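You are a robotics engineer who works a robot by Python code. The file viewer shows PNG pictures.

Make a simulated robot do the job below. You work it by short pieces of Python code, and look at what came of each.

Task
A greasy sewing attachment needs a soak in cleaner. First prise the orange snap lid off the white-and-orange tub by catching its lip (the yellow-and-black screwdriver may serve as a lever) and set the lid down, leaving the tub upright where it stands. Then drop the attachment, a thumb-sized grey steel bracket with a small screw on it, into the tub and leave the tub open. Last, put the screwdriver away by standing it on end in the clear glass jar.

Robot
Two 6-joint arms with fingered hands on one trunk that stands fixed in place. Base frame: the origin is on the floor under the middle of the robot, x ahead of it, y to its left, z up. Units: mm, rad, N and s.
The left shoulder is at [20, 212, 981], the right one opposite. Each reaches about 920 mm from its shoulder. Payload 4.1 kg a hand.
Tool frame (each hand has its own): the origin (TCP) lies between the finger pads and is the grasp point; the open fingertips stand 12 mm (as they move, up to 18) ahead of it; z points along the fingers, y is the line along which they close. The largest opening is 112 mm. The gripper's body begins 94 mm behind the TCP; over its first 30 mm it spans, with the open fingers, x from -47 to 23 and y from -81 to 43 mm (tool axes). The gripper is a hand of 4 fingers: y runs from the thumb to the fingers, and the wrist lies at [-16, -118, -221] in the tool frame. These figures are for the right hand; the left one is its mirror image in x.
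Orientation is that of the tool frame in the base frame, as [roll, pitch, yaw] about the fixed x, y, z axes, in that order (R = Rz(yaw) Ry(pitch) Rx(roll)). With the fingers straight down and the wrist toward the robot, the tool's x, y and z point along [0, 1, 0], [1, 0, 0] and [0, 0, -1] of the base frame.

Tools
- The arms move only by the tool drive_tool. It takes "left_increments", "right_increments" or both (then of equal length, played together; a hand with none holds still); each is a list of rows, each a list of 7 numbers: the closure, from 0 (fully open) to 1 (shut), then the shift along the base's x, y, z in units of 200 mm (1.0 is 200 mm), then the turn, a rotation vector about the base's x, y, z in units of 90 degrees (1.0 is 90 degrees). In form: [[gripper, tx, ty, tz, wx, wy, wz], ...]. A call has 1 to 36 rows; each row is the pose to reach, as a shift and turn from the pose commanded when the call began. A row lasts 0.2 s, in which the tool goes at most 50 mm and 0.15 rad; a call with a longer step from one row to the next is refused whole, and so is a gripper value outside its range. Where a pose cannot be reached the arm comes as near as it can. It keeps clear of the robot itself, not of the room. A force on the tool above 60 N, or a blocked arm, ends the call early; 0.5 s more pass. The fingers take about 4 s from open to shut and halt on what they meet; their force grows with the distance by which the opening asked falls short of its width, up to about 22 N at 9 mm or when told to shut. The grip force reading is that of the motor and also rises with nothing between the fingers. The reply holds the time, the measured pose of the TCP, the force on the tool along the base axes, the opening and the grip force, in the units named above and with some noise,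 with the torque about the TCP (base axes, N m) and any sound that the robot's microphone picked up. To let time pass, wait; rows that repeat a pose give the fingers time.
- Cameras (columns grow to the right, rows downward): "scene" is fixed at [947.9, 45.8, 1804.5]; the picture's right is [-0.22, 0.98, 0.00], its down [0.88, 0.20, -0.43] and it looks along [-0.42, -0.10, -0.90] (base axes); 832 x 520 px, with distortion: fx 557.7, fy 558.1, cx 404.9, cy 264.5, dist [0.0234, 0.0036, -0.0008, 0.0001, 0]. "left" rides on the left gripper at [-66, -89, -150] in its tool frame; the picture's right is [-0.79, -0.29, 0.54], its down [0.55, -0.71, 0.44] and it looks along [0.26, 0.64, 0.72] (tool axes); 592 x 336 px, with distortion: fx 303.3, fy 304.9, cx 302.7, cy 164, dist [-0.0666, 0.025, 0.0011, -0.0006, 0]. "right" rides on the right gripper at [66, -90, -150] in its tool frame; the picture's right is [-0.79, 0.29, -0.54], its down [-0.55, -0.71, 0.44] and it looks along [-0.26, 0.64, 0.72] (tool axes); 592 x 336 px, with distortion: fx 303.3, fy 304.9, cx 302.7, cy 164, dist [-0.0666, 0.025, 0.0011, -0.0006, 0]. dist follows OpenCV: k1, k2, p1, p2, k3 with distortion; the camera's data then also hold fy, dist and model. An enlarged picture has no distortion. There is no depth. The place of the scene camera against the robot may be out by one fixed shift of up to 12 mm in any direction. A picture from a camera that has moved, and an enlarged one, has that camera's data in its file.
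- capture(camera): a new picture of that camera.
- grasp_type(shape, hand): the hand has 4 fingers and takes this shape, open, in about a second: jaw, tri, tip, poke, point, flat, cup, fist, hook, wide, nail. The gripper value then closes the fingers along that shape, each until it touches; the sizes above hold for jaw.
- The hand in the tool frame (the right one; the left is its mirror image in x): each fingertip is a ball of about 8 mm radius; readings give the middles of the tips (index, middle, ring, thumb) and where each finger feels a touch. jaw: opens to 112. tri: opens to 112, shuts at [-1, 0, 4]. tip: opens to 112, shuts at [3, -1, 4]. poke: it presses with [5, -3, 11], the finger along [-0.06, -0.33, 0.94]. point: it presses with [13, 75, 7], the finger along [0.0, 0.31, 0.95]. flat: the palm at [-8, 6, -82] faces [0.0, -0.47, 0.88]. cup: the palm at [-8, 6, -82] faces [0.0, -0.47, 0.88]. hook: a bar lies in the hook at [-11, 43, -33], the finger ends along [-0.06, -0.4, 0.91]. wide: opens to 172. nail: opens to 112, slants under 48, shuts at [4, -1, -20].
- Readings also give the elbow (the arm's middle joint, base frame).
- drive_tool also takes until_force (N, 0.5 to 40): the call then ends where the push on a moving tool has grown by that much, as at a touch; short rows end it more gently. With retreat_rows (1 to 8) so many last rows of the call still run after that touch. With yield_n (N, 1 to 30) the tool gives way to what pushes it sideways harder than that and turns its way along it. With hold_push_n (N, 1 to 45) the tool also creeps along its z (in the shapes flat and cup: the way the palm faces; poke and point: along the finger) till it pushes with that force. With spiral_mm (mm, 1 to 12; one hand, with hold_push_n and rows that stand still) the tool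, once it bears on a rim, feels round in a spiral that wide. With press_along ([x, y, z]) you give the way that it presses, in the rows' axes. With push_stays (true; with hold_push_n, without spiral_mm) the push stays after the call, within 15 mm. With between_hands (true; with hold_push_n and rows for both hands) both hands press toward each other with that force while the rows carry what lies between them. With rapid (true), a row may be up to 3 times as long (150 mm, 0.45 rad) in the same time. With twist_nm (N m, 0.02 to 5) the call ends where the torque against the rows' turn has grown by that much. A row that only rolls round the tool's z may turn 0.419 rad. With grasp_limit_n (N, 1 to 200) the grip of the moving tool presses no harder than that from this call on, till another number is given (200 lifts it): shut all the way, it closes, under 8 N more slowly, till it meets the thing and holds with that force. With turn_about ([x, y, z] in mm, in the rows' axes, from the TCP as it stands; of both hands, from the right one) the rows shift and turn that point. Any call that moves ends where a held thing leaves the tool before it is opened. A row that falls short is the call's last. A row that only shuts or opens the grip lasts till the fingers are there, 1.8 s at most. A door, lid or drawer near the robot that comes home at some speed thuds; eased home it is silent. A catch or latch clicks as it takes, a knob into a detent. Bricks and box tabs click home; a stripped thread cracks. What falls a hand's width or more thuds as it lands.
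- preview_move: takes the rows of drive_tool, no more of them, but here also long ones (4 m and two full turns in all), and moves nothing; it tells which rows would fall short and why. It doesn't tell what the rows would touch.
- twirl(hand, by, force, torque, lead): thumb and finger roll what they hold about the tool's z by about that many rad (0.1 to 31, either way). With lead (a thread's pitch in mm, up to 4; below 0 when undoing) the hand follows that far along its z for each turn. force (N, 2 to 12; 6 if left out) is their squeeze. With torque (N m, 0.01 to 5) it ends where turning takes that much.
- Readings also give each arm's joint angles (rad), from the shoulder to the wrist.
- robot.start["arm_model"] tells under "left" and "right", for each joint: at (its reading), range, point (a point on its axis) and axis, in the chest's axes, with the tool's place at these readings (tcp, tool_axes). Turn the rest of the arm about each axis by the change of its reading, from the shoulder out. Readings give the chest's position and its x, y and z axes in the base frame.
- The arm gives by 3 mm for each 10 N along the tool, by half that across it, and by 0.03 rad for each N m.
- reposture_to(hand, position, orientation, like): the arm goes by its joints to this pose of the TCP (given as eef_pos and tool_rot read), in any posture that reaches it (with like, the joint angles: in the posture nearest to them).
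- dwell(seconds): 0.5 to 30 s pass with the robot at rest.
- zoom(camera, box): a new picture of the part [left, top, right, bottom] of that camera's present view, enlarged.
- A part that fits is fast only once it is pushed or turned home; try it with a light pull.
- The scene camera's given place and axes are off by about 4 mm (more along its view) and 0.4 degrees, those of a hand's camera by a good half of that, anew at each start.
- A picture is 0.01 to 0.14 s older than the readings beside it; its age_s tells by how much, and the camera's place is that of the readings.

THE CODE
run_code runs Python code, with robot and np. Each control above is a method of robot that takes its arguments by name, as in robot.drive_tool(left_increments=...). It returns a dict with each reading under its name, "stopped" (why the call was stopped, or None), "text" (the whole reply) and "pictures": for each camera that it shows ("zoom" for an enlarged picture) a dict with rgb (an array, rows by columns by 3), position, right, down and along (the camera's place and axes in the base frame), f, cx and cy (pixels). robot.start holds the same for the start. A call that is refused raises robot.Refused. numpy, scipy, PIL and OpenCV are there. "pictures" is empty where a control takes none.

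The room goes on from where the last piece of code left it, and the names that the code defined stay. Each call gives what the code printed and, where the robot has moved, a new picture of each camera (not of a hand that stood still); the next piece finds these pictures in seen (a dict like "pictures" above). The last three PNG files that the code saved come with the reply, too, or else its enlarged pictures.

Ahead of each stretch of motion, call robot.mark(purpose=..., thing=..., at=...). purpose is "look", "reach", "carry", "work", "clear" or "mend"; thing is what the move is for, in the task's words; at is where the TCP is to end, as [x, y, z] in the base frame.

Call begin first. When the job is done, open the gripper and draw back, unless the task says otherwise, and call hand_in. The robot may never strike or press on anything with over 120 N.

Request:
begin()

```text
The code runs in /workdir/runs/start0.
clock: 0.0
left_eef_pos: [379.8, 98.9, 1222.3]
left_tool_rot: [-3.14, 0.0, 1.46]
left_ft_force: [-0.6, 0.0, 0.6]
left_torque: [0.02, 0.01, 0.02]
left_width: 111.8
left_finger_force: 0.0
left_shape: jaw
left_fingertips: [[-12.0, 62.9, 3.7], [10.6, 64.9, 3.8], [33.6, 63.5, 0.2], [-0.1, -63.7, 2.6]]
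left_joint angles: [-0.915, 0.033, 0.0, 1.677, -0.686, 1.264, 0.848]
left_elbow: [48.7, 305.4, 1344.1]
right_eef_pos: [452.3, -277.0, 1183.2]
right_tool_rot: [-3.142, -0.001, 1.461]
right_ft_force: [-0.2, 1.0, 0.2]
right_torque: [0.02, 0.0, 0.01]
right_width: 111.9
right_finger_force: 0.0
right_shape: jaw
right_fingertips: [[11.8, 62.9, 3.6], [-11.0, 64.4, 4.5], [-34.3, 64.9, -0.3], [0.5, -63.9, 2.0]]
right_joint angles: [-0.405, -0.009, 0.0, 1.669, -0.668, 1.068, 0.6]
right_elbow: [47.4, -327.2, 1334.9]
chest position: [0.0, -0.9, 980.0]
chest axes: [[1.0, 0.0, 0.0], [0.0, 1.0, 0.0], [0.0, 0.0, 1.0]]
at 0 s; pictures: scene, right, left
```

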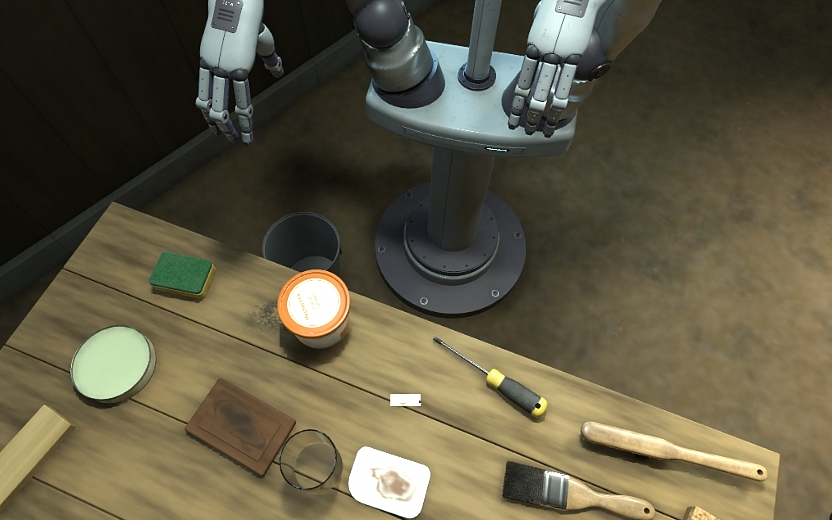

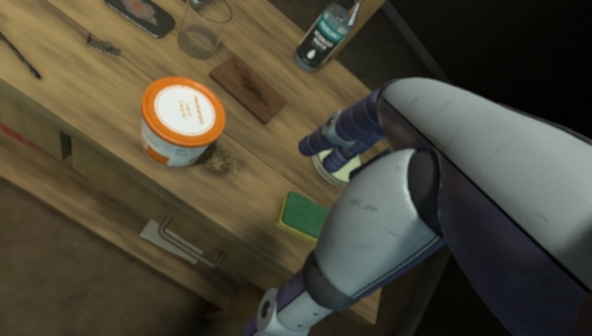

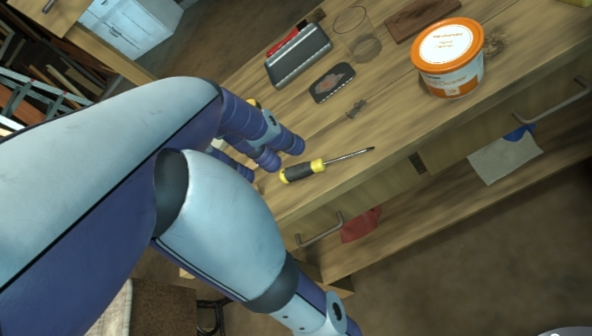

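```python
print(robot.start.keys())
print(robot.start['arm_model'])
for k,v in robot.start['pictures'].items():
    print(k,{a:(b if a!='rgb' else b.shape) for a,b in v.items()})
z1=robot.zoom(camera='scene',box=[255,255,375,365])
z2=robot.zoom(camera='scene',box=[370,370,440,425])
z3=robot.zoom(camera='scene',box=[420,320,560,430])
print(z1['text'])
for z in (z1,z2,z3):
    print({a:(b if a!='rgb' else b.shape) for a,b in z['pictures']['zoom'].items()})
```

```text
dict_keys(['stopped', 'text', 'clock', 'left_eef_pos', 'left_tool_rot', 'left_ft_force', 'left_torque', 'left_width', 'left_finger_force', 'left_shape', 'left_fingertips', 'left_joint angles', 'left_elbow', 'right_eef_pos', 'right_tool_rot', 'right_ft_force', 'right_torque', 'right_width', 'right_finger_force', 'right_shape', 'right_fingertips', 'right_joint angles', 'right_elbow', 'chest position', 'chest axes', 'pictures', 'arm_model'])
{'left': {'at': [-0.9149, 0.03316, 0.0, 1.67744, -0.68626, 1.26414, 0.84893], 'range': [[-2.25147, 2.25147], [-1.46608, 2.05949], [0.0, 0.0], [0.03491, 2.56563], [-2.86234, 2.86234], [-2.00713, 2.00713], [-3.00197, 3.00197]], 'point': [[20.0, 156.6, -151.4], [20.0, 211.9, 0.0], [22.3, 247.4, 105.9], [49.7, 302.8, 361.6], [107.0, 240.9, 409.1], [264.1, 128.0, 463.8], [306.0, 123.5, 407.8]], 'axis': [[0.0, 0.3429, 0.9394], [0.7925, 0.5729, -0.2091], [0.0, 0.0, 0.0], [0.7925, 0.5729, -0.2091], [-0.6039, 0.785, -0.1381], [0.667, 0.5926, 0.4517], [-0.5983, 0.0647, 0.7987]], 'slides': [False, False, False, False, False, False, False], 'tcp': [379.8, 98.9, 242.4], 'tool_axes': [[0.1076, 0.9942, 0.0], [0.9942, -0.1075, 0.0], [0.0, 0.0, -1.0]]}, 'right': {'at': [-0.40422, -0.00873, 0.0, 1.66906, -0.66794, 1.06779, 0.59987], 'range': [[-2.25147, 2.25147], [-1.46608, 2.05949], [0.0, 0.0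], [0.03491, 2.56563], [-2.86234, 2.86234], [-2.00713, 2.00713], [-3.00197, 3.00197]], 'point': [[20.0, -156.6, -151.4], [20.0, -211.9, 0.0], [19.1, -250.6, 104.8], [50.4, -327.4, 354.4], [135.7, -302.8, 393.4], [333.0, -281.1, 424.2], [374.9, -285.6, 368.3]], 'axis': [[0.0, 0.3429, -0.9394], [-0.3932, 0.8637, 0.3153], [0.0, 0.0, 0.0], [-0.3932, 0.8637, 0.3153], [0.9158, 0.3986, 0.0503], [-0.3596, 0.8691, -0.3395], [0.5983, -0.0644, -0.7987]], 'slides': [False, False, False, False, False, False, False], 'tcp': [452.3, -277.3, 202.8], 'tool_axes': [[0.1075, 0.9942, 0.0003], [0.9942, -0.1075, -0.0001], [-0.0001, 0.0003, -1.0]]}}
scene {'position': array([ 947.9,   45.8, 1804.5]), 'right': array([-0.2216,  0.9751,  0.    ]), 'down': array([ 0.8799,  0.1999, -0.431 ]), 'along': array([-0.4203, -0.0955, -0.9023]), 'f': 557.7, 'cx': 404.9, 'cy': 264.5, 'fy': 558.1, 'dist': array([ 0.0234,  0.0036, -0.0008,  0.0001,  0.    ]), 'model': 'radial', 'age_s': 0.091, 'rgb': (520, 832, 3)}
right {'position': array([ 370.4, -202.5, 1334.1]), 'right': array([ 0.1997, -0.8187,  0.5384]), 'down': array([-0.7655, -0.4733, -0.4358]), 'along': array([ 0.6116, -0.3251, -0.7212]), 'f': 303.3, 'cx': 302.7, 'cy': 164.0, 'fy': 304.9, 'dist': array([-0.0666,  0.025 ,  0.0011, -0.0006,  0.    ]), 'model': 'radial', 'age_s': 0.068, 'rgb': (336, 592, 3)}
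left {'position': array([ 282.6,   42.9, 1372.5]), 'right': array([-0.3713, -0.7563, -0.5387]), 'down': array([-0.6456,  0.6272, -0.4357]), 'along': array([ 0.6674,  0.186 , -0.7211]), 'f': 303.3, 'cx': 302.7, 'cy': 164.0, 'fy': 304.9, 'dist': array([-0.0666,  0.025 ,  0.0011, -0.0006,  0.    ]), 'model': 'radial', 'age_s': 0.085, 'rgb': (336, 592, 3)}
4.72 times; it has an f, cx and cy of its own
{'position': array([ 947.9,   45.8, 1804.5]), 'right': array([-0.2216,  0.9751,  0.    ]), 'down': array([ 0.8799,  0.1999, -0.431 ]), 'along': array([-0.4203, -0.0955, -0.9023]), 'f': 2632.0, 'cx': 839.6, 'cy': 44.6, 'age_s': 0.091, 'rgb': (518, 832, 3)}
{'position': array([ 947.9,   45.8, 1804.5]), 'right': array([-0.2216,  0.9751,  0.    ]), 'down': array([ 0.8799,  0.1999, -0.431 ]), 'along': array([-0.4203, -0.0955, -0.9023]), 'f': 5271.8, 'cx': 415.1, 'cy': -995.9, 'age_s': 0.091, 'rgb': (518, 832, 3)}
{'position': array([ 947.9,   45.8, 1804.5]), 'right': array([-0.2216,  0.9751,  0.    ]), 'down': array([ 0.8799,  0.1999, -0.431 ]), 'along': array([-0.4203, -0.0955, -0.9023]), 'f': 2633.9, 'cx': 14.9, 'cy': -261.8, 'age_s': 0.091, 'rgb': (518, 832, 3)}
at 0 s; pictures: 002_zoom.png, 003_zoom.png, 004_zoom.png
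```

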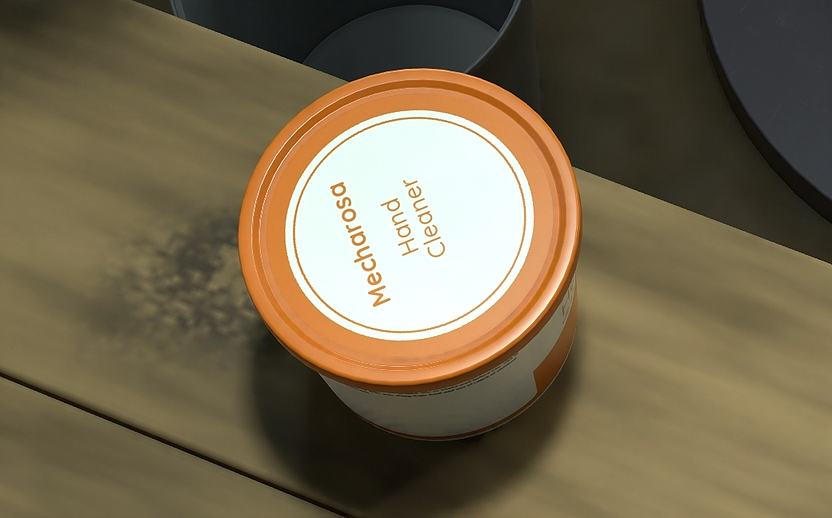

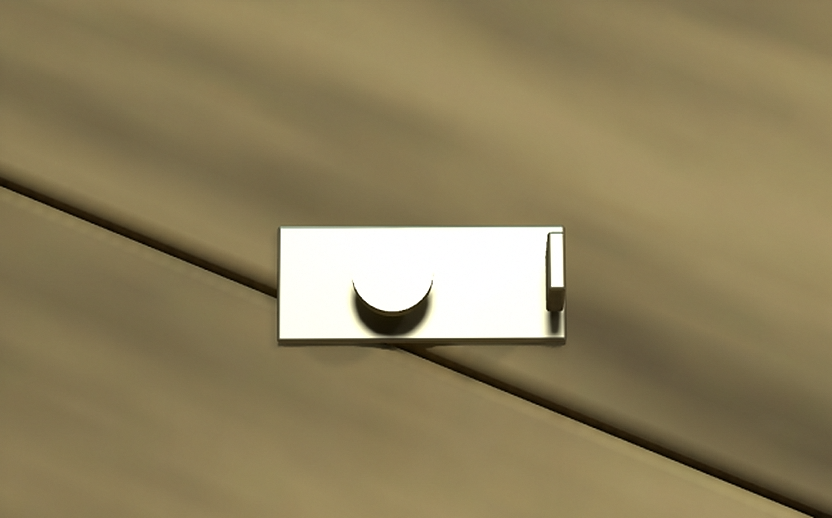

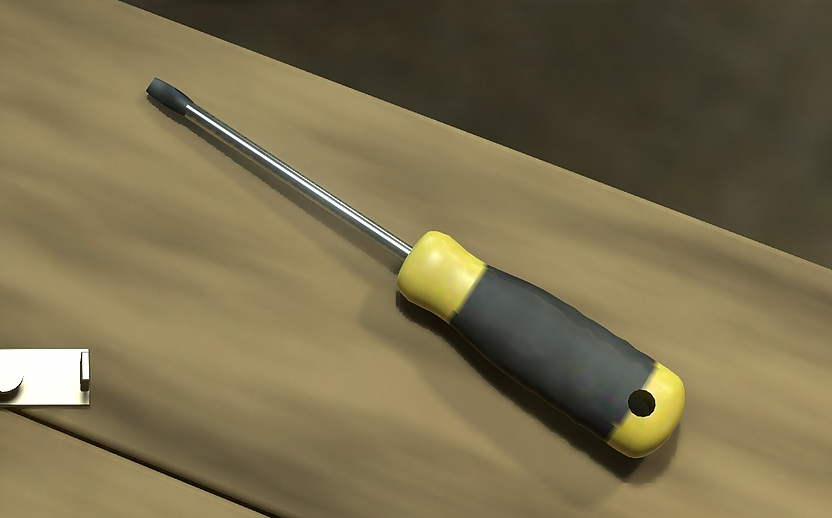

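```python
z4=robot.zoom(camera='left',box=[395,10,505,105])
z5=robot.zoom(camera='right',box=[125,70,245,175])
z6=robot.zoom(camera='left',box=[270,85,390,195])
P={'s_tub':z1,'s_att':z2,'s_sd':z3,'l_tub':z4,'r_tub':z5,'l_sd':z6}
P={k:v['pictures']['zoom'] for k,v in P.items()}
for k in ('scene','left','right'): P[k]=robot.start['pictures'][k]
```

```text
at 0 s; pictures: 005_zoom.png, 006_zoom.png, 007_zoom.png
```

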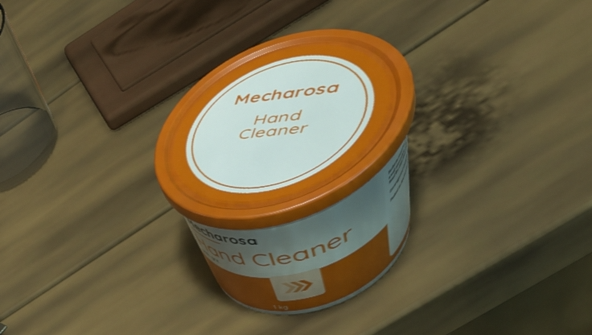

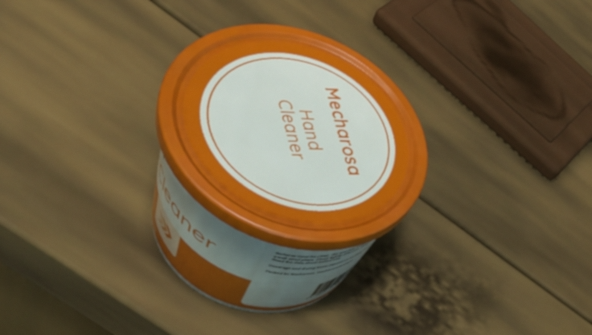

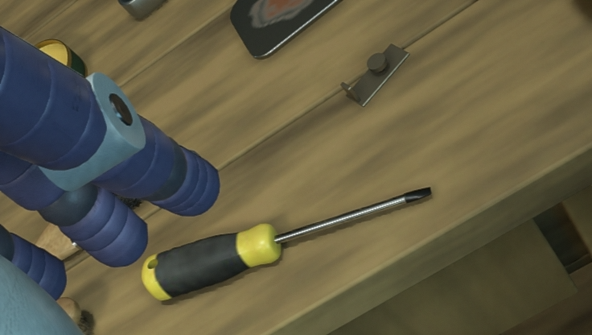

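```python
def Z(cam,box,name=None):
    p=robot.zoom(camera=cam,box=list(box))['pictures']['zoom']
    if name: P[name]=p
    return p
Z('scene',[260,415,360,505],'s_jar');Z('left',[315,0,405,75],'l_jar');Z('right',[160,0,250,70],'r_jar');
```

```text
at 0 s; pictures: 008_zoom.png, 009_zoom.png, 010_zoom.png
```

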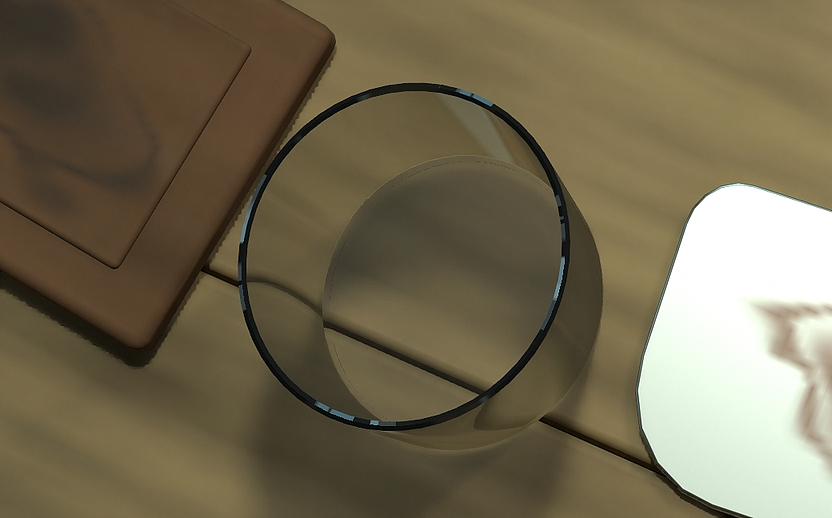

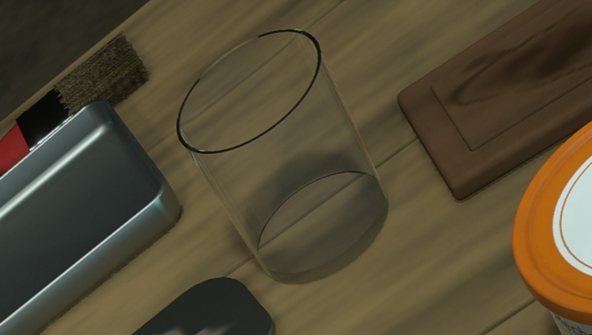

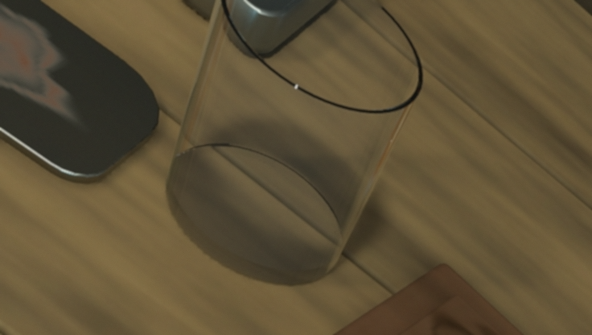

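```python
Z('right',[0,15,130,95],'r_att');Z('left',[330,90,390,125],'l_att');Z('left',[340,135,390,165],'l_tip');
```

```text
at 0 s; pictures: 011_zoom.png, 012_zoom.png, 013_zoom.png
```

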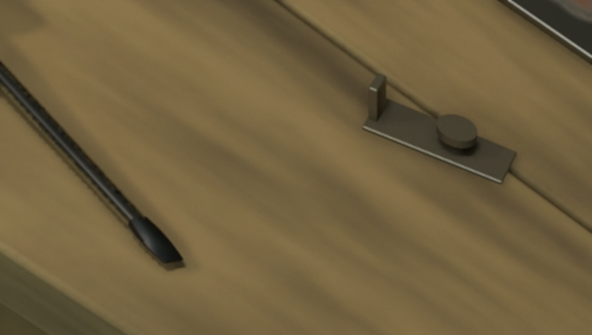

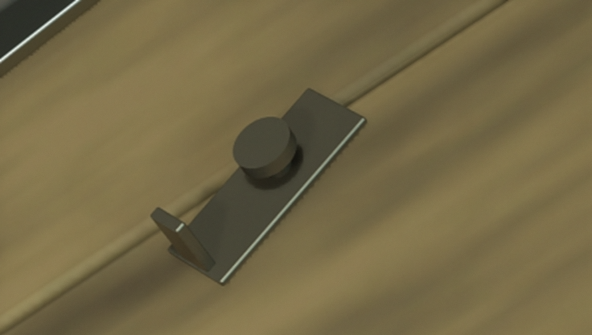

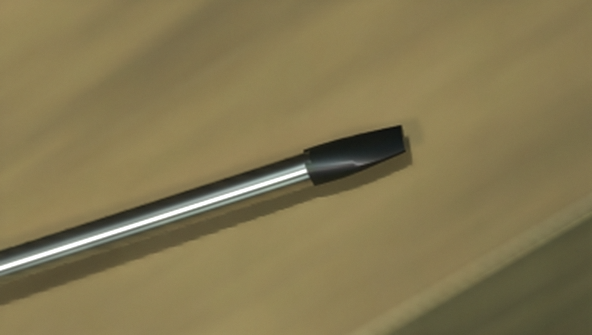

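```python
import cv2
from scipy.spatial.transform import Rotation as Rot
from scipy.optimize import least_squares
from PIL import Image
np.set_printoptions(precision=2,suppress=True,linewidth=160)
def Rc(p):
    M=np.array([p['right'],p['down'],p['along']]).T
    u,s,vt=np.linalg.svd(M);return u@vt
def Kof(p): return np.array([[p['f'],0,p['cx']],[0,p.get('fy',p['f']),p['cy']],[0,0,1.]])
def ray(p,uv):
    n=cv2.undistortPoints(np.array([[uv]],float),Kof(p),np.array(p.get('dist',np.zeros(5)),float))[0,0]
    d=Rc(p)@np.array([n[0],n[1],1]);return np.array(p['position'],float),d/np.linalg.norm(d)
def proj(p,X):
    X=np.atleast_2d(np.array(X,float));c=(X-p['position'])@Rc(p)
    uv,_=cv2.projectPoints(c,np.zeros(3),np.zeros(3),Kof(p),np.array(p.get('dist',np.zeros(5)),float))
    return uv[:,0]
def tri(*obs):
    A=np.zeros((3,3));b=np.zeros(3);rs=[]
    for k,uv in obs:
        o,d=ray(P[k] if isinstance(k,str) else k,uv);M=np.eye(3)-np.outer(d,d);A+=M;b+=M@o;rs.append((o,M))
    X=np.linalg.solve(A,b);return X,np.array([np.linalg.norm(M@(X-o)) for o,M in rs])
def onz(k,uv,z):
    o,d=ray(P[k] if isinstance(k,str) else k,uv);return o+d*(z-o[2])/d[2]
pts={
'att_c1':[('s_att',(279,227)),('l_att',(366,120)),('r_att',(502,179))],
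'att_c2':[('s_att',(565,227)),('l_att',(222,281)),('r_att',(364,125))],
'att_c3':[('s_att',(278,339)),('l_att',(309,89)),('r_att',(516,152))],
'att_c4':[('s_att',(566,338)),('l_att',(168,249))],
'att_screw':[('s_att',(392,275)),('l_att',(262,142)),('r_att',(456,128))],
'att_tab':[('s_att',(557,260)),('l_att',(168,218)),('r_att',(377,81))],
'tip':[('s_sd',(151,84)),('l_tip',(403,138)),('r_att',(173,262))],
'blade0':[('s_sd',(187,106)),('l_tip',(310,167)),('r_att',(137,222))],
'neck':[('s_sd',(410,252)),('l_sd',(277,239))],
'block':[('s_jar',(336,36)),('l_jar',(459,196)),('r_jar',(443,265))],
}
for k,v in pts.items(): print(k,*tri(*v))
import os;print(os.listdir('.'))
```

```text
att_c1 [753.71 -23.47 882.41] [1.05 1.92 1.04]
att_c2 [742.81  24.75 882.35] [1.41 2.01 0.92]
att_c3 [772.4  -19.23 882.05] [1.15 2.09 1.44]
att_c4 [761.98  28.78 882.88] [1.52 1.52]
att_screw [759.13  -1.98 891.57] [1.24 2.41 1.88]
att_tab [752.24  25.24 899.47] [1.21 2.11 1.44]
tip [644.33  27.03 885.12] [0.76 1.39 1.19]
blade0 [650.37  42.02 887.64] [0.4  0.94 1.13]
neck [687.85 127.26 894.02] [1.39 1.39]
block [ 837.17 -167.12  915.69] [14.01 28.04 36.73]
['now.json', '.link', '.new', '.mark', '.shown', 'printed.txt', 'pics']
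at 0 s; pictures: none, as the robot has not moved
```

```python
def circ(c,r,n=360):
    t=np.linspace(0,2*np.pi,n,endpoint=False);return np.c_[c[0]+r*np.cos(t),c[1]+r*np.sin(t),np.full(n,c[2])]
def fitcirc(obs,x0):
    def res(x):
        out=[]
        for k,uvs in obs:
            for uv in uvs:
                X=onz(k,uv,x[2]);out.append(np.hypot(X[0]-x[0],X[1]-x[1])-x[3])
        return out
    s=least_squares(res,x0,loss='soft_l1');return s.x,np.std(s.fun)
lab={}
for k,seed in (('s_tub',(480,230)),('l_tub',(250,160)),('r_tub',(240,110))):
    im=P[k]['rgb'];m=(im[...,2]>110).astype(np.uint8)
    m=cv2.morphologyEx(m,cv2.MORPH_CLOSE,np.ones((5,5)))
    n,l=cv2.connectedComponents(m);m=(l==l[seed[1],seed[0]]).astype(np.uint8)
    c=max(cv2.findContours(m,cv2.RETR_EXTERNAL,cv2.CHAIN_APPROX_NONE)[0],key=len)[:,0]
    lab[k]=c[::12].astype(float);print(k,cv2.fitEllipse(c))
print(fitcirc(list(lab.items()),[660,-150,980,45]))
print(fitcirc([(k,lab[k]) for k in ('l_tub','r_tub')],[660,-150,980,45]))
jar=[('s_jar',[(415,86),(242,280),(566,240),(380,427),(300,139),(510,113),(508,377),(279,380)]),('l_jar',[(178,128),(205,153),(290,30),(320,57),(240,47),(280,124),(197,82)]),('r_jar',[(421,78),(380,111),(297,87),(240,37),(395,21)])]
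print('jar',fitcirc(jar,[850,-120,1000,40]))
jb=[('s_jar',[(470,156),(323,310),(603,295),(460,452),(372,195),(560,405)]),('l_jar',[(300,284),(388,210),(350,265)]),('r_jar',[(167,190),(290,285),(215,259),(330,272)])]
print('jarb',fitcirc(jb,[850,-120,885,40]))
```

```text
s_tub ((409.1594543457031, 224.97547912597656), (226.5704803466797, 251.5270233154297), 68.70577239990234)
l_tub ((279.55279541015625, 123.69160461425781), (119.27706146240234, 199.37655639648438), 64.96277618408203)
r_tub ((297.0623779296875, 131.34323120117188), (146.65838623046875, 203.25823974609375), 114.34407043457031)
(array([ 657.29, -170.26,  971.41,   42.08]), np.float64(0.9372131970943283))
(array([ 652.58, -169.5 ,  976.34,   41.58]), np.float64(0.3028562757470326))
jar (array([ 887.63, -107.56,  980.63,   39.55]), np.float64(1.923854626099381))
jarb (array([ 889.14, -106.97,  879.63,   38.04]), np.float64(1.546318388072045))
at 0 s; pictures: none, as the robot has not moved
```

```python
for k,v in pts.items():
    vv=[o for o in v if not o[0].startswith('s_')]
    if len(vv)==2: print(k,*tri(*vv))
def RT(r,h): return Rot.from_euler('xyz',r[h+'_tool_rot']).as_matrix(),np.array(r[h+'_eef_pos'],float)
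S=robot.start
for h,box in (('left',[490,70,590,150]),('right',[185,40,305,155])):
    p=Z('scene',box,'s_'+h);R,t=RT(S,h);tips=np.array(S[h+'_fingertips'])@R.T+t
    im=p['rgb'].copy()
    for X,uv in zip(tips,proj(p,tips)):
        cv2.circle(im,tuple(int(round(a)) for a in uv),int(8*p['f']/((X-p['position'])@p['along'])),(255,0,0),1)
    Image.fromarray(im).save(f'cal_{h}.png')
```

```text
att_c1 [748.83 -24.61 887.61] [0.35 0.35]
att_c2 [738.35  22.93 887.26] [0.33 0.33]
att_c3 [766.59 -20.55 887.99] [0.56 0.56]
att_screw [752.55  -3.68 898.32] [0.85 0.85]
att_tab [746.97  23.39 904.89] [0.7 0.7]
tip [641.99  25.93 888.4 ] [0.84 0.84]
blade0 [648.43  41.3  890.23] [0.72 0.72]
block [ 876.18 -180.17  885.2 ] [30.97 30.97]
at 0 s; pictures: cal_left.png, cal_right.png
```

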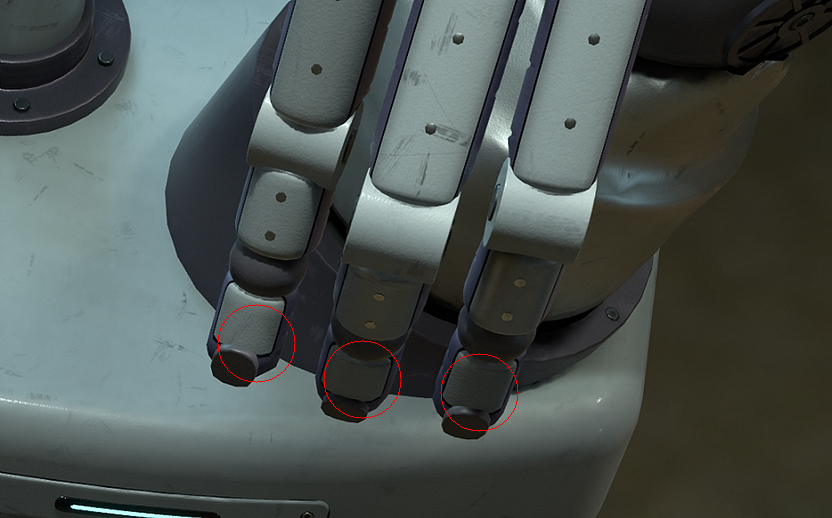

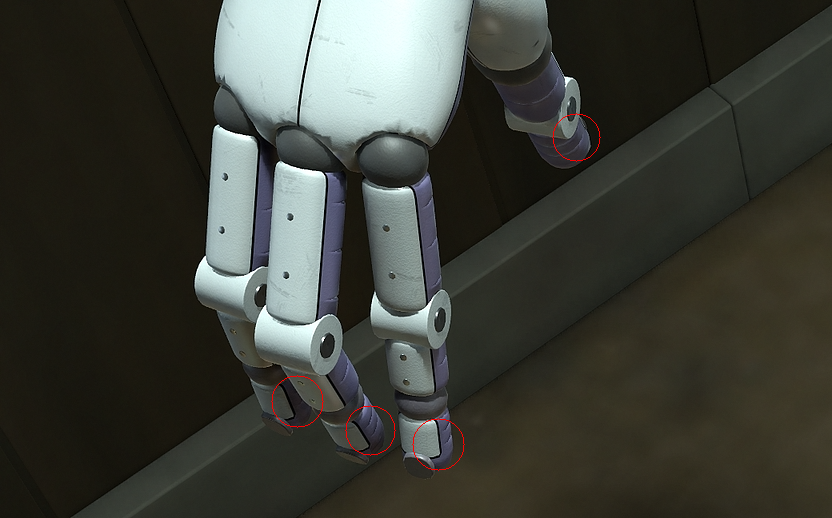

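```python
Z('left',[403,52,439,82],'l_lip');Z('right',[188,130,228,156],'r_lip');Z('scene',[290,305,360,355],'s_lip');
```

```text
at 0 s; pictures: 016_zoom.png, 017_zoom.png, 018_zoom.png
```

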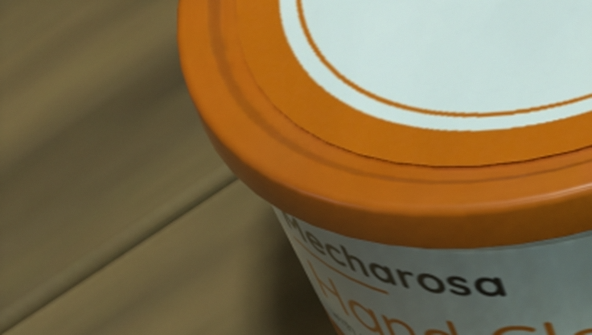

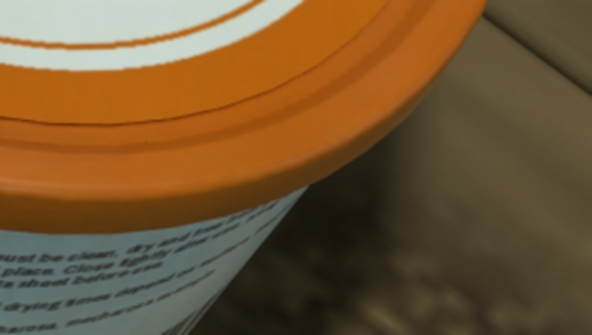

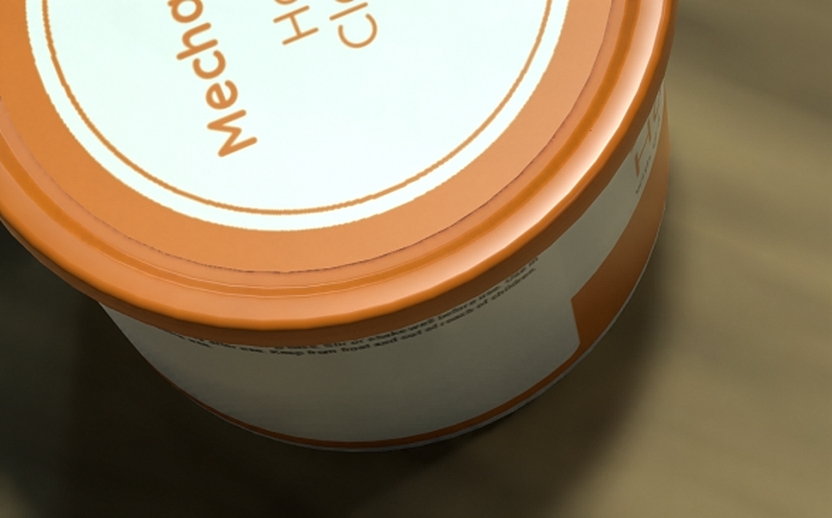

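```python
pts.pop('block',None)
def camof(k): return {'s':'scene','l':'left','r':'right'}[k[0]]
def corr(p,e):
    # e: shift (camera axes) and rotation (camera axes)
    q=dict(p);R=Rc(p);q['position']=np.array(p['position'])+R@e[:3];R2=R@Rot.from_rotvec(e[3:]).as_matrix()
    q['right'],q['down'],q['along']=R2.T;return q
P0=dict(P)
names=list(pts);X0=np.array([tri(*pts[n])[0] for n in names])
tipobs=[]
for h,uvs in (('left',[(243,348),(349,386),(468,400)]),('right',[(283,408),(353,436),(426,446),(565,142)])):
    R,t=RT(S,h);tips=np.array(S[h+'_fingertips'])@R.T+t
    tipobs+=[('s_'+h,uv,X) for uv,X in zip(uvs,tips)]
def res(x):
    E={'scene':x[:6],'left':x[6:12],'right':x[12:18]};c=x[18:22];j=x[22:26];X=x[26:].reshape(-1,3)
    Q={k:corr(P0[k],E[camof(k)]) for k in P0};out=[]
    for n,Xi in zip(names,X):
        for k,uv in pts[n]:
            o,d=ray(Q[k],uv);out+=list(np.cross(d,Xi-o)/0.5)
    for k,uv,Xi in tipobs:
        o,d=ray(Q[k],uv);out+=list(np.cross(d,Xi-o)/2)
    for k,uvs in lab.items():
        for uv in uvs[::4]:
            Y=onz(Q[k],uv,c[2]);out.append((np.hypot(*(Y[:2]-c[:2]))-c[3])/0.5)
    for k,uvs in jar:
        for uv in uvs:
            Y=onz(Q[k],uv,j[2]);out.append((np.hypot(*(Y[:2]-j[:2]))-j[3])/0.7)
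    out+=list(x[:3]/7)+list(x[3:6]/0.006)+list(x[6:9]/2)+list(x[9:12]/0.0035)+list(x[12:15]/2)+list(x[15:18]/0.0035)
    return np.array(out)
s=least_squares(res,np.r_[np.zeros(18),[653,-170,975,42],[885,-108,983,39],X0.ravel()],x_scale='jac')
x=s.x;E={'scene':x[:6],'left':x[6:12],'right':x[12:18]}
print(s.cost,len(s.fun));[print(k,v[:3],np.degrees(v[3:])) for k,v in E.items()]
print('label',x[18:22],'jar',x[22:26]);[print(n,a) for n,a in zip(names,x[26:].reshape(-1,3))]
print('sd',np.sqrt(np.diag(np.linalg.inv(s.jac.T@s.jac)))[18:29])
for k in P0: P[k]=corr(P0[k],E[camof(k)])
tubc=x[18:20].copy()
# profile: each silhouette ray as a curve r(z)
import matplotlib
```

```text
472.4260700592895 170
scene [ 1.98 -1.76  6.73] [ 0.08 -0.    0.21]
left [ 0.73 -0.36  0.33] [-0.31 -0.12 -0.16]
right [-0.84 -0.29 -1.74] [-0.1  -0.04  0.11]
label [ 653.76 -167.89  973.83   41.74] jar [ 882.42 -105.92  982.53   39.02]
att_c1 [749.97 -22.1  884.92]
att_c2 [739.21  25.81 884.77]
att_c3 [768.53 -17.89 884.53]
att_c4 [757.66  30.23 884.85]
att_screw [755.4   -0.76 893.96]
att_tab [748.61  26.29 901.77]
tip [641.43  28.09 887.56]
blade0 [647.44  42.99 890.03]
neck [684.18 127.97 895.41]
sd [1.23 1.14 2.16 0.18 1.76 1.34 2.37 0.23 1.62 1.23 2.72]
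Traceback (most recent call last):
  File "code9", line 37, in <module>
    import matplotlib
ModuleNotFoundError: No module named 'matplotlib'
at 0 s; pictures: none, as the robot has not moved
```

```python
print([(i,round(v,1)) for i,v in enumerate(s.fun) if abs(v)>2.5])
s=least_squares(res,x,x_scale='jac',loss='cauchy',f_scale=2)
x=s.x;E={'scene':x[:6],'left':x[6:12],'right':x[12:18]}
print(s.cost,len(s.fun));[print(k,v[:3],np.degrees(v[3:])) for k,v in E.items()]
print('label',x[18:22],'jar',x[22:26]);[print(n,a) for n,a in zip(names,x[26:].reshape(-1,3))]
for k in P0: P[k]=corr(P0[k],E[camof(k)])
tubc=x[18:20].copy();jarc=x[22:26].copy();PT=dict(zip(names,x[26:].reshape(-1,3).copy()))
def draw(p,curves,name,sc=2,pts=None):
    im=cv2.resize(p['rgb'],None,fx=sc,fy=sc,interpolation=cv2.INTER_CUBIC)
    for C in curves:
        for uv in proj(p,C): 
            u,v=((uv+.5)*sc-.5).round().astype(int)
            if 0<=u<im.shape[1] and 0<=v<im.shape[0]: cv2.circle(im,(int(u),int(v)),1,(0,255,255),-1)
    Image.fromarray(im).save(name)
cs=[circ([*tubc,x[20]],x[21],90),circ([*tubc,968],58.5,90),circ([*tubc,976],57,90),circ([*tubc,884],50,90)]
for k in ('l_tub','r_tub','s_tub'): draw(P[k],cs,k+'.png')
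```

```text
[(84, np.float64(17.6)), (86, np.float64(-11.0)), (90, np.float64(-18.2)), (92, np.float64(11.8))]
49.47534453867125 170
scene [ 2.26 -1.61  3.93] [0.04 0.01 0.21]
left [ 0.17 -0.22 -0.56] [-0.36 -0.14 -0.14]
right [-0.63 -0.13 -2.06] [-0.09 -0.05  0.13]
label [ 654.39 -167.82  972.98   41.87] jar [ 883.92 -105.67  981.58   39.12]
att_c1 [750.99 -21.47 883.81]
att_c2 [740.19  26.6  883.57]
att_c3 [769.62 -17.24 883.31]
att_c4 [758.7   31.06 883.62]
att_screw [756.44  -0.05 892.8 ]
att_tab [749.62  27.08 900.64]
tip [642.06  28.9  886.4 ]
blade0 [648.1   43.87 888.88]
neck [684.95 129.16 894.29]
at 0 s; pictures: l_tub.png, r_tub.png, s_tub.png
```

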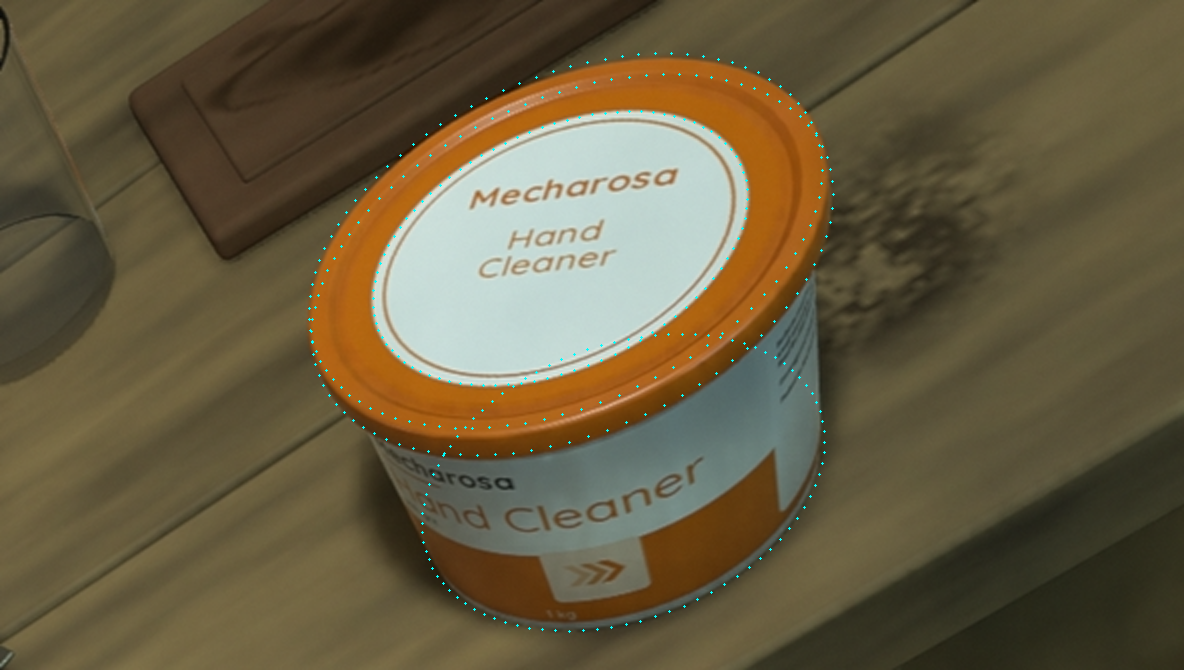

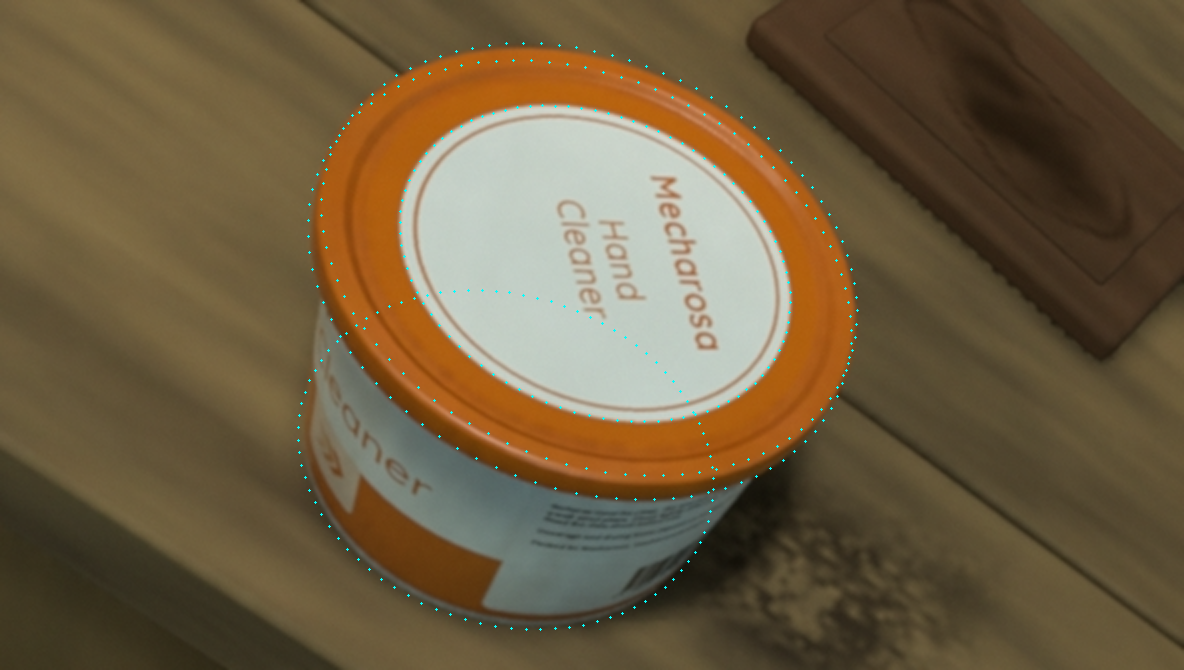

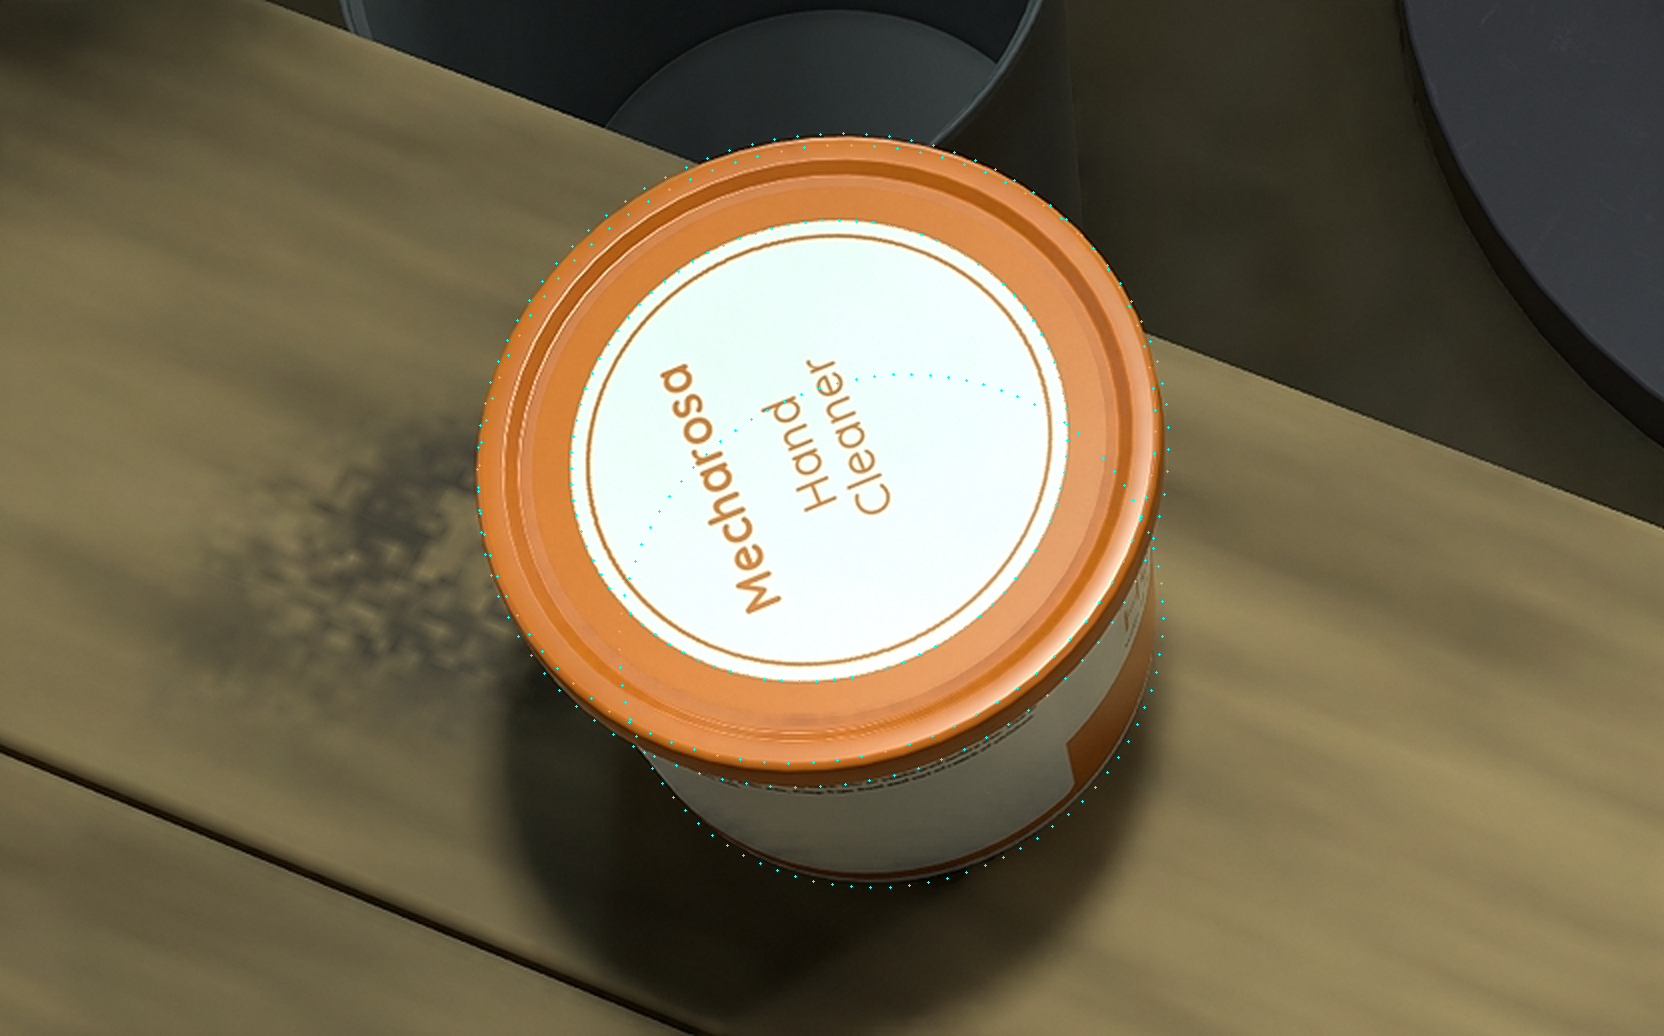

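```python
def tang(k,uv,slope=0.06,c=None):
    c=tubc if c is None else c
    zs=np.arange(870,1000,.5);r=np.array([np.hypot(*(onz(k,uv,z)[:2]-c)) for z in zs]);i=np.argmin(r-slope*zs);return zs[i],round(r[i],1)
for k,uv in [('l_lip',(276,210)),('l_lip',(333,334)),('r_lip',(308,187)),('r_lip',(187,334)),('l_tub',(408,140)),('l_tub',(410,215)),('r_tub',(161,152)),('r_tub',(153,212)),('s_lip',(103,306)),('s_lip',(665,85))]: print(k,uv,tang(k,uv))
ZT=881.5
for n,uv in dict(e1=(112,202),e2=(780,454),sp1=(162,252),sp2=(215,264),sp3=(203,301),sp4=(151,293),tin=(118,368),tinR=(157,360),bl1=(220,381),bl2=(296,421),bl3=(263,476),bl4=(186,433),pl1=(362,447),pl2=(431,467),br=(505,462),br2=(655,512),wb1=(582,430),wb2=(767,475)).items(): print(n,onz('scene',uv,ZT))
ax=PT['neck']-PT['tip'];ax/=np.linalg.norm(ax);print('axis',ax)
# handle profile
def prof(k,uv):
    o,d=ray(P[k],uv);n=np.cross(ax,d);n/=np.linalg.norm(n);r=(o-PT['tip'])@n
    t=np.linalg.lstsq(np.c_[ax,-d],o-PT['tip'],rcond=None)[0];return round(t[0],1),round(r,1)
for uv in [(433,231),(397,283),(487,265),(452,323),(545,293),(500,373),(600,328),(555,408),(657,363),(609,444),(684,390),(640,458),(671,433),(156,78),(147,91),(193,103),(185,115)]: print(uv,prof('s_sd',uv))
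AM=S['arm_model'];CH=np.array(S['chest position'])
def fk(h,q,full=False):
    m=AM[h];R=np.eye(3);t=np.zeros(3);J=[]
    for i in range(7):
        a=np.array(m['axis'][i]);p=np.array(m['point'][i]);J.append(R@p+t+CH)
        if not a.any(): continue
        Ri=Rot.from_rotvec(a/np.linalg.norm(a)*(q[i]-m['at'][i])).as_matrix()
        t=t+R@(p-Ri@p);R=R@Ri
    T=R@np.array(m['tcp'])+t+CH;Rt=R@np.array(m['tool_axes']).T
    return (Rt,T,np.array(J)) if full else (Rt,T)
IDX=[0,1,3,4,5,6]
def ik(h,R,t,q0=None):
    m=AM[h];q0=np.array(m['at'] if q0 is None else q0,float);rg=np.array(m['range'])[IDX]
    def f(v):
        q=q0.copy();q[IDX]=v;Rt,T=fk(h,q);return np.r_[T-t,300*Rot.from_matrix(Rt@R.T).as_rotvec()]
    s=least_squares(f,np.clip(q0[IDX],rg[:,0]+1e-3,rg[:,1]-1e-3),bounds=(rg[:,0],rg[:,1]),max_nfev=60);q=q0.copy();q[IDX]=s.x;return q,np.linalg.norm(s.fun)
for h in ('left','right'): print(fk(h,S[h+'_joint angles'],True))
```

```text
l_lip (276, 210) (np.float64(942.5), np.float64(52.3))
l_lip (333, 334) (np.float64(909.0), np.float64(51.1))
r_lip (308, 187) (np.float64(935.5), np.float64(52.3))
r_lip (187, 334) (np.float64(893.5), np.float64(49.6))
l_tub (408, 140) (np.float64(940.5), np.float64(53.0))
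l_tub (410, 215) (np.float64(886.5), np.float64(49.4))
r_tub (161, 152) (np.float64(932.5), np.float64(51.3))
r_tub (153, 212) (np.float64(880.0), np.float64(47.9))
s_lip (103, 306) (np.float64(911.0), np.float64(50.7))
s_lip (665, 85) (np.float64(906.5), np.float64(50.4))
e1 [ 507.8  -627.92  881.5 ]
e2 [706.73 589.94 881.5 ]
sp1 [ 587.52 -492.25  881.5 ]
sp2 [ 589.45 -388.71  881.5 ]
sp3 [ 662.55 -383.1   881.5 ]
sp4 [ 668.1  -478.45  881.5 ]
tin [ 806.36 -476.03  881.5 ]
tinR [ 779.73 -418.55  881.5 ]
bl1 [ 790.66 -302.68  881.5 ]
bl2 [ 825.48 -160.24  881.5 ]
bl3 [ 915.51 -184.84  881.5 ]
bl4 [ 880.8  -325.23  881.5 ]
pl1 [841.19 -46.49 881.5 ]
pl2 [846.53  65.69 881.5 ]
br [813.98 176.78 881.5 ]
br2 [834.14 404.87 881.5 ]
wb1 [738.95 289.54 881.5 ]
wb2 [742.94 568.75 881.5 ]
axis [0.39 0.92 0.07]
(433, 231) (np.float64(112.4), np.float64(10.6))
(397, 283) (np.float64(111.4), np.float64(-11.4))
(487, 265) (np.float64(134.1), np.float64(10.8))
(452, 323) (np.float64(134.3), np.float64(-12.5))
(545, 293) (np.float64(155.4), np.float64(13.5))
(500, 373) (np.float64(156.7), np.float64(-17.8))
(600, 328) (np.float64(176.9), np.float64(13.6))
(555, 408) (np.float64(178.0), np.float64(-17.5))
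(657, 363) (np.float64(198.6), np.float64(14.1))
(609, 444) (np.float64(199.0), np.float64(-17.6))
(684, 390) (np.float64(210.5), np.float64(11.3))
(640, 458) (np.float64(209.8), np.float64(-15.8))
(671, 433) (np.float64(214.0), np.float64(-3.2))
(156, 78) (np.float64(0.4), np.float64(2.9))
(147, 91) (np.float64(0.1), np.float64(-2.9))
(193, 103) (np.float64(16.7), np.float64(2.5))
(185, 115) (np.float64(16.6), np.float64(-2.6))
(array([[ 0.11,  0.99,  0.  ],
       [ 0.99, -0.11, -0.  ],
       [-0.  ,  0.  , -1.  ]]), array([ 379.78,   97.97, 1222.58]), array([[  20.  ,  155.7 ,  828.6 ],
       [  20.  ,  211.  ,  980.  ],
       [  22.29,  246.51, 1085.9 ],
       [  49.66,  301.94, 1341.59],
       [ 106.94,  240.07, 1389.14],
       [ 264.03,  127.2 , 1443.94],
       [ 305.95,  122.66, 1387.96]]))
(array([[ 0.11,  0.99,  0.  ],
       [ 0.99, -0.11,  0.  ],
       [ 0.  ,  0.  , -1.  ]]), array([ 452.22, -277.98, 1183.02]), array([[  20.  , -157.5 ,  828.6 ],
       [  20.  , -212.8 ,  980.  ],
       [  19.07, -251.51, 1084.8 ],
       [  50.3 , -328.32, 1334.4 ],
       [ 135.56, -303.67, 1373.45],
       [ 332.83, -281.85, 1404.37],
       [ 374.75, -286.33, 1348.49]]))
at 0 s; pictures: none, as the robot has not moved
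```

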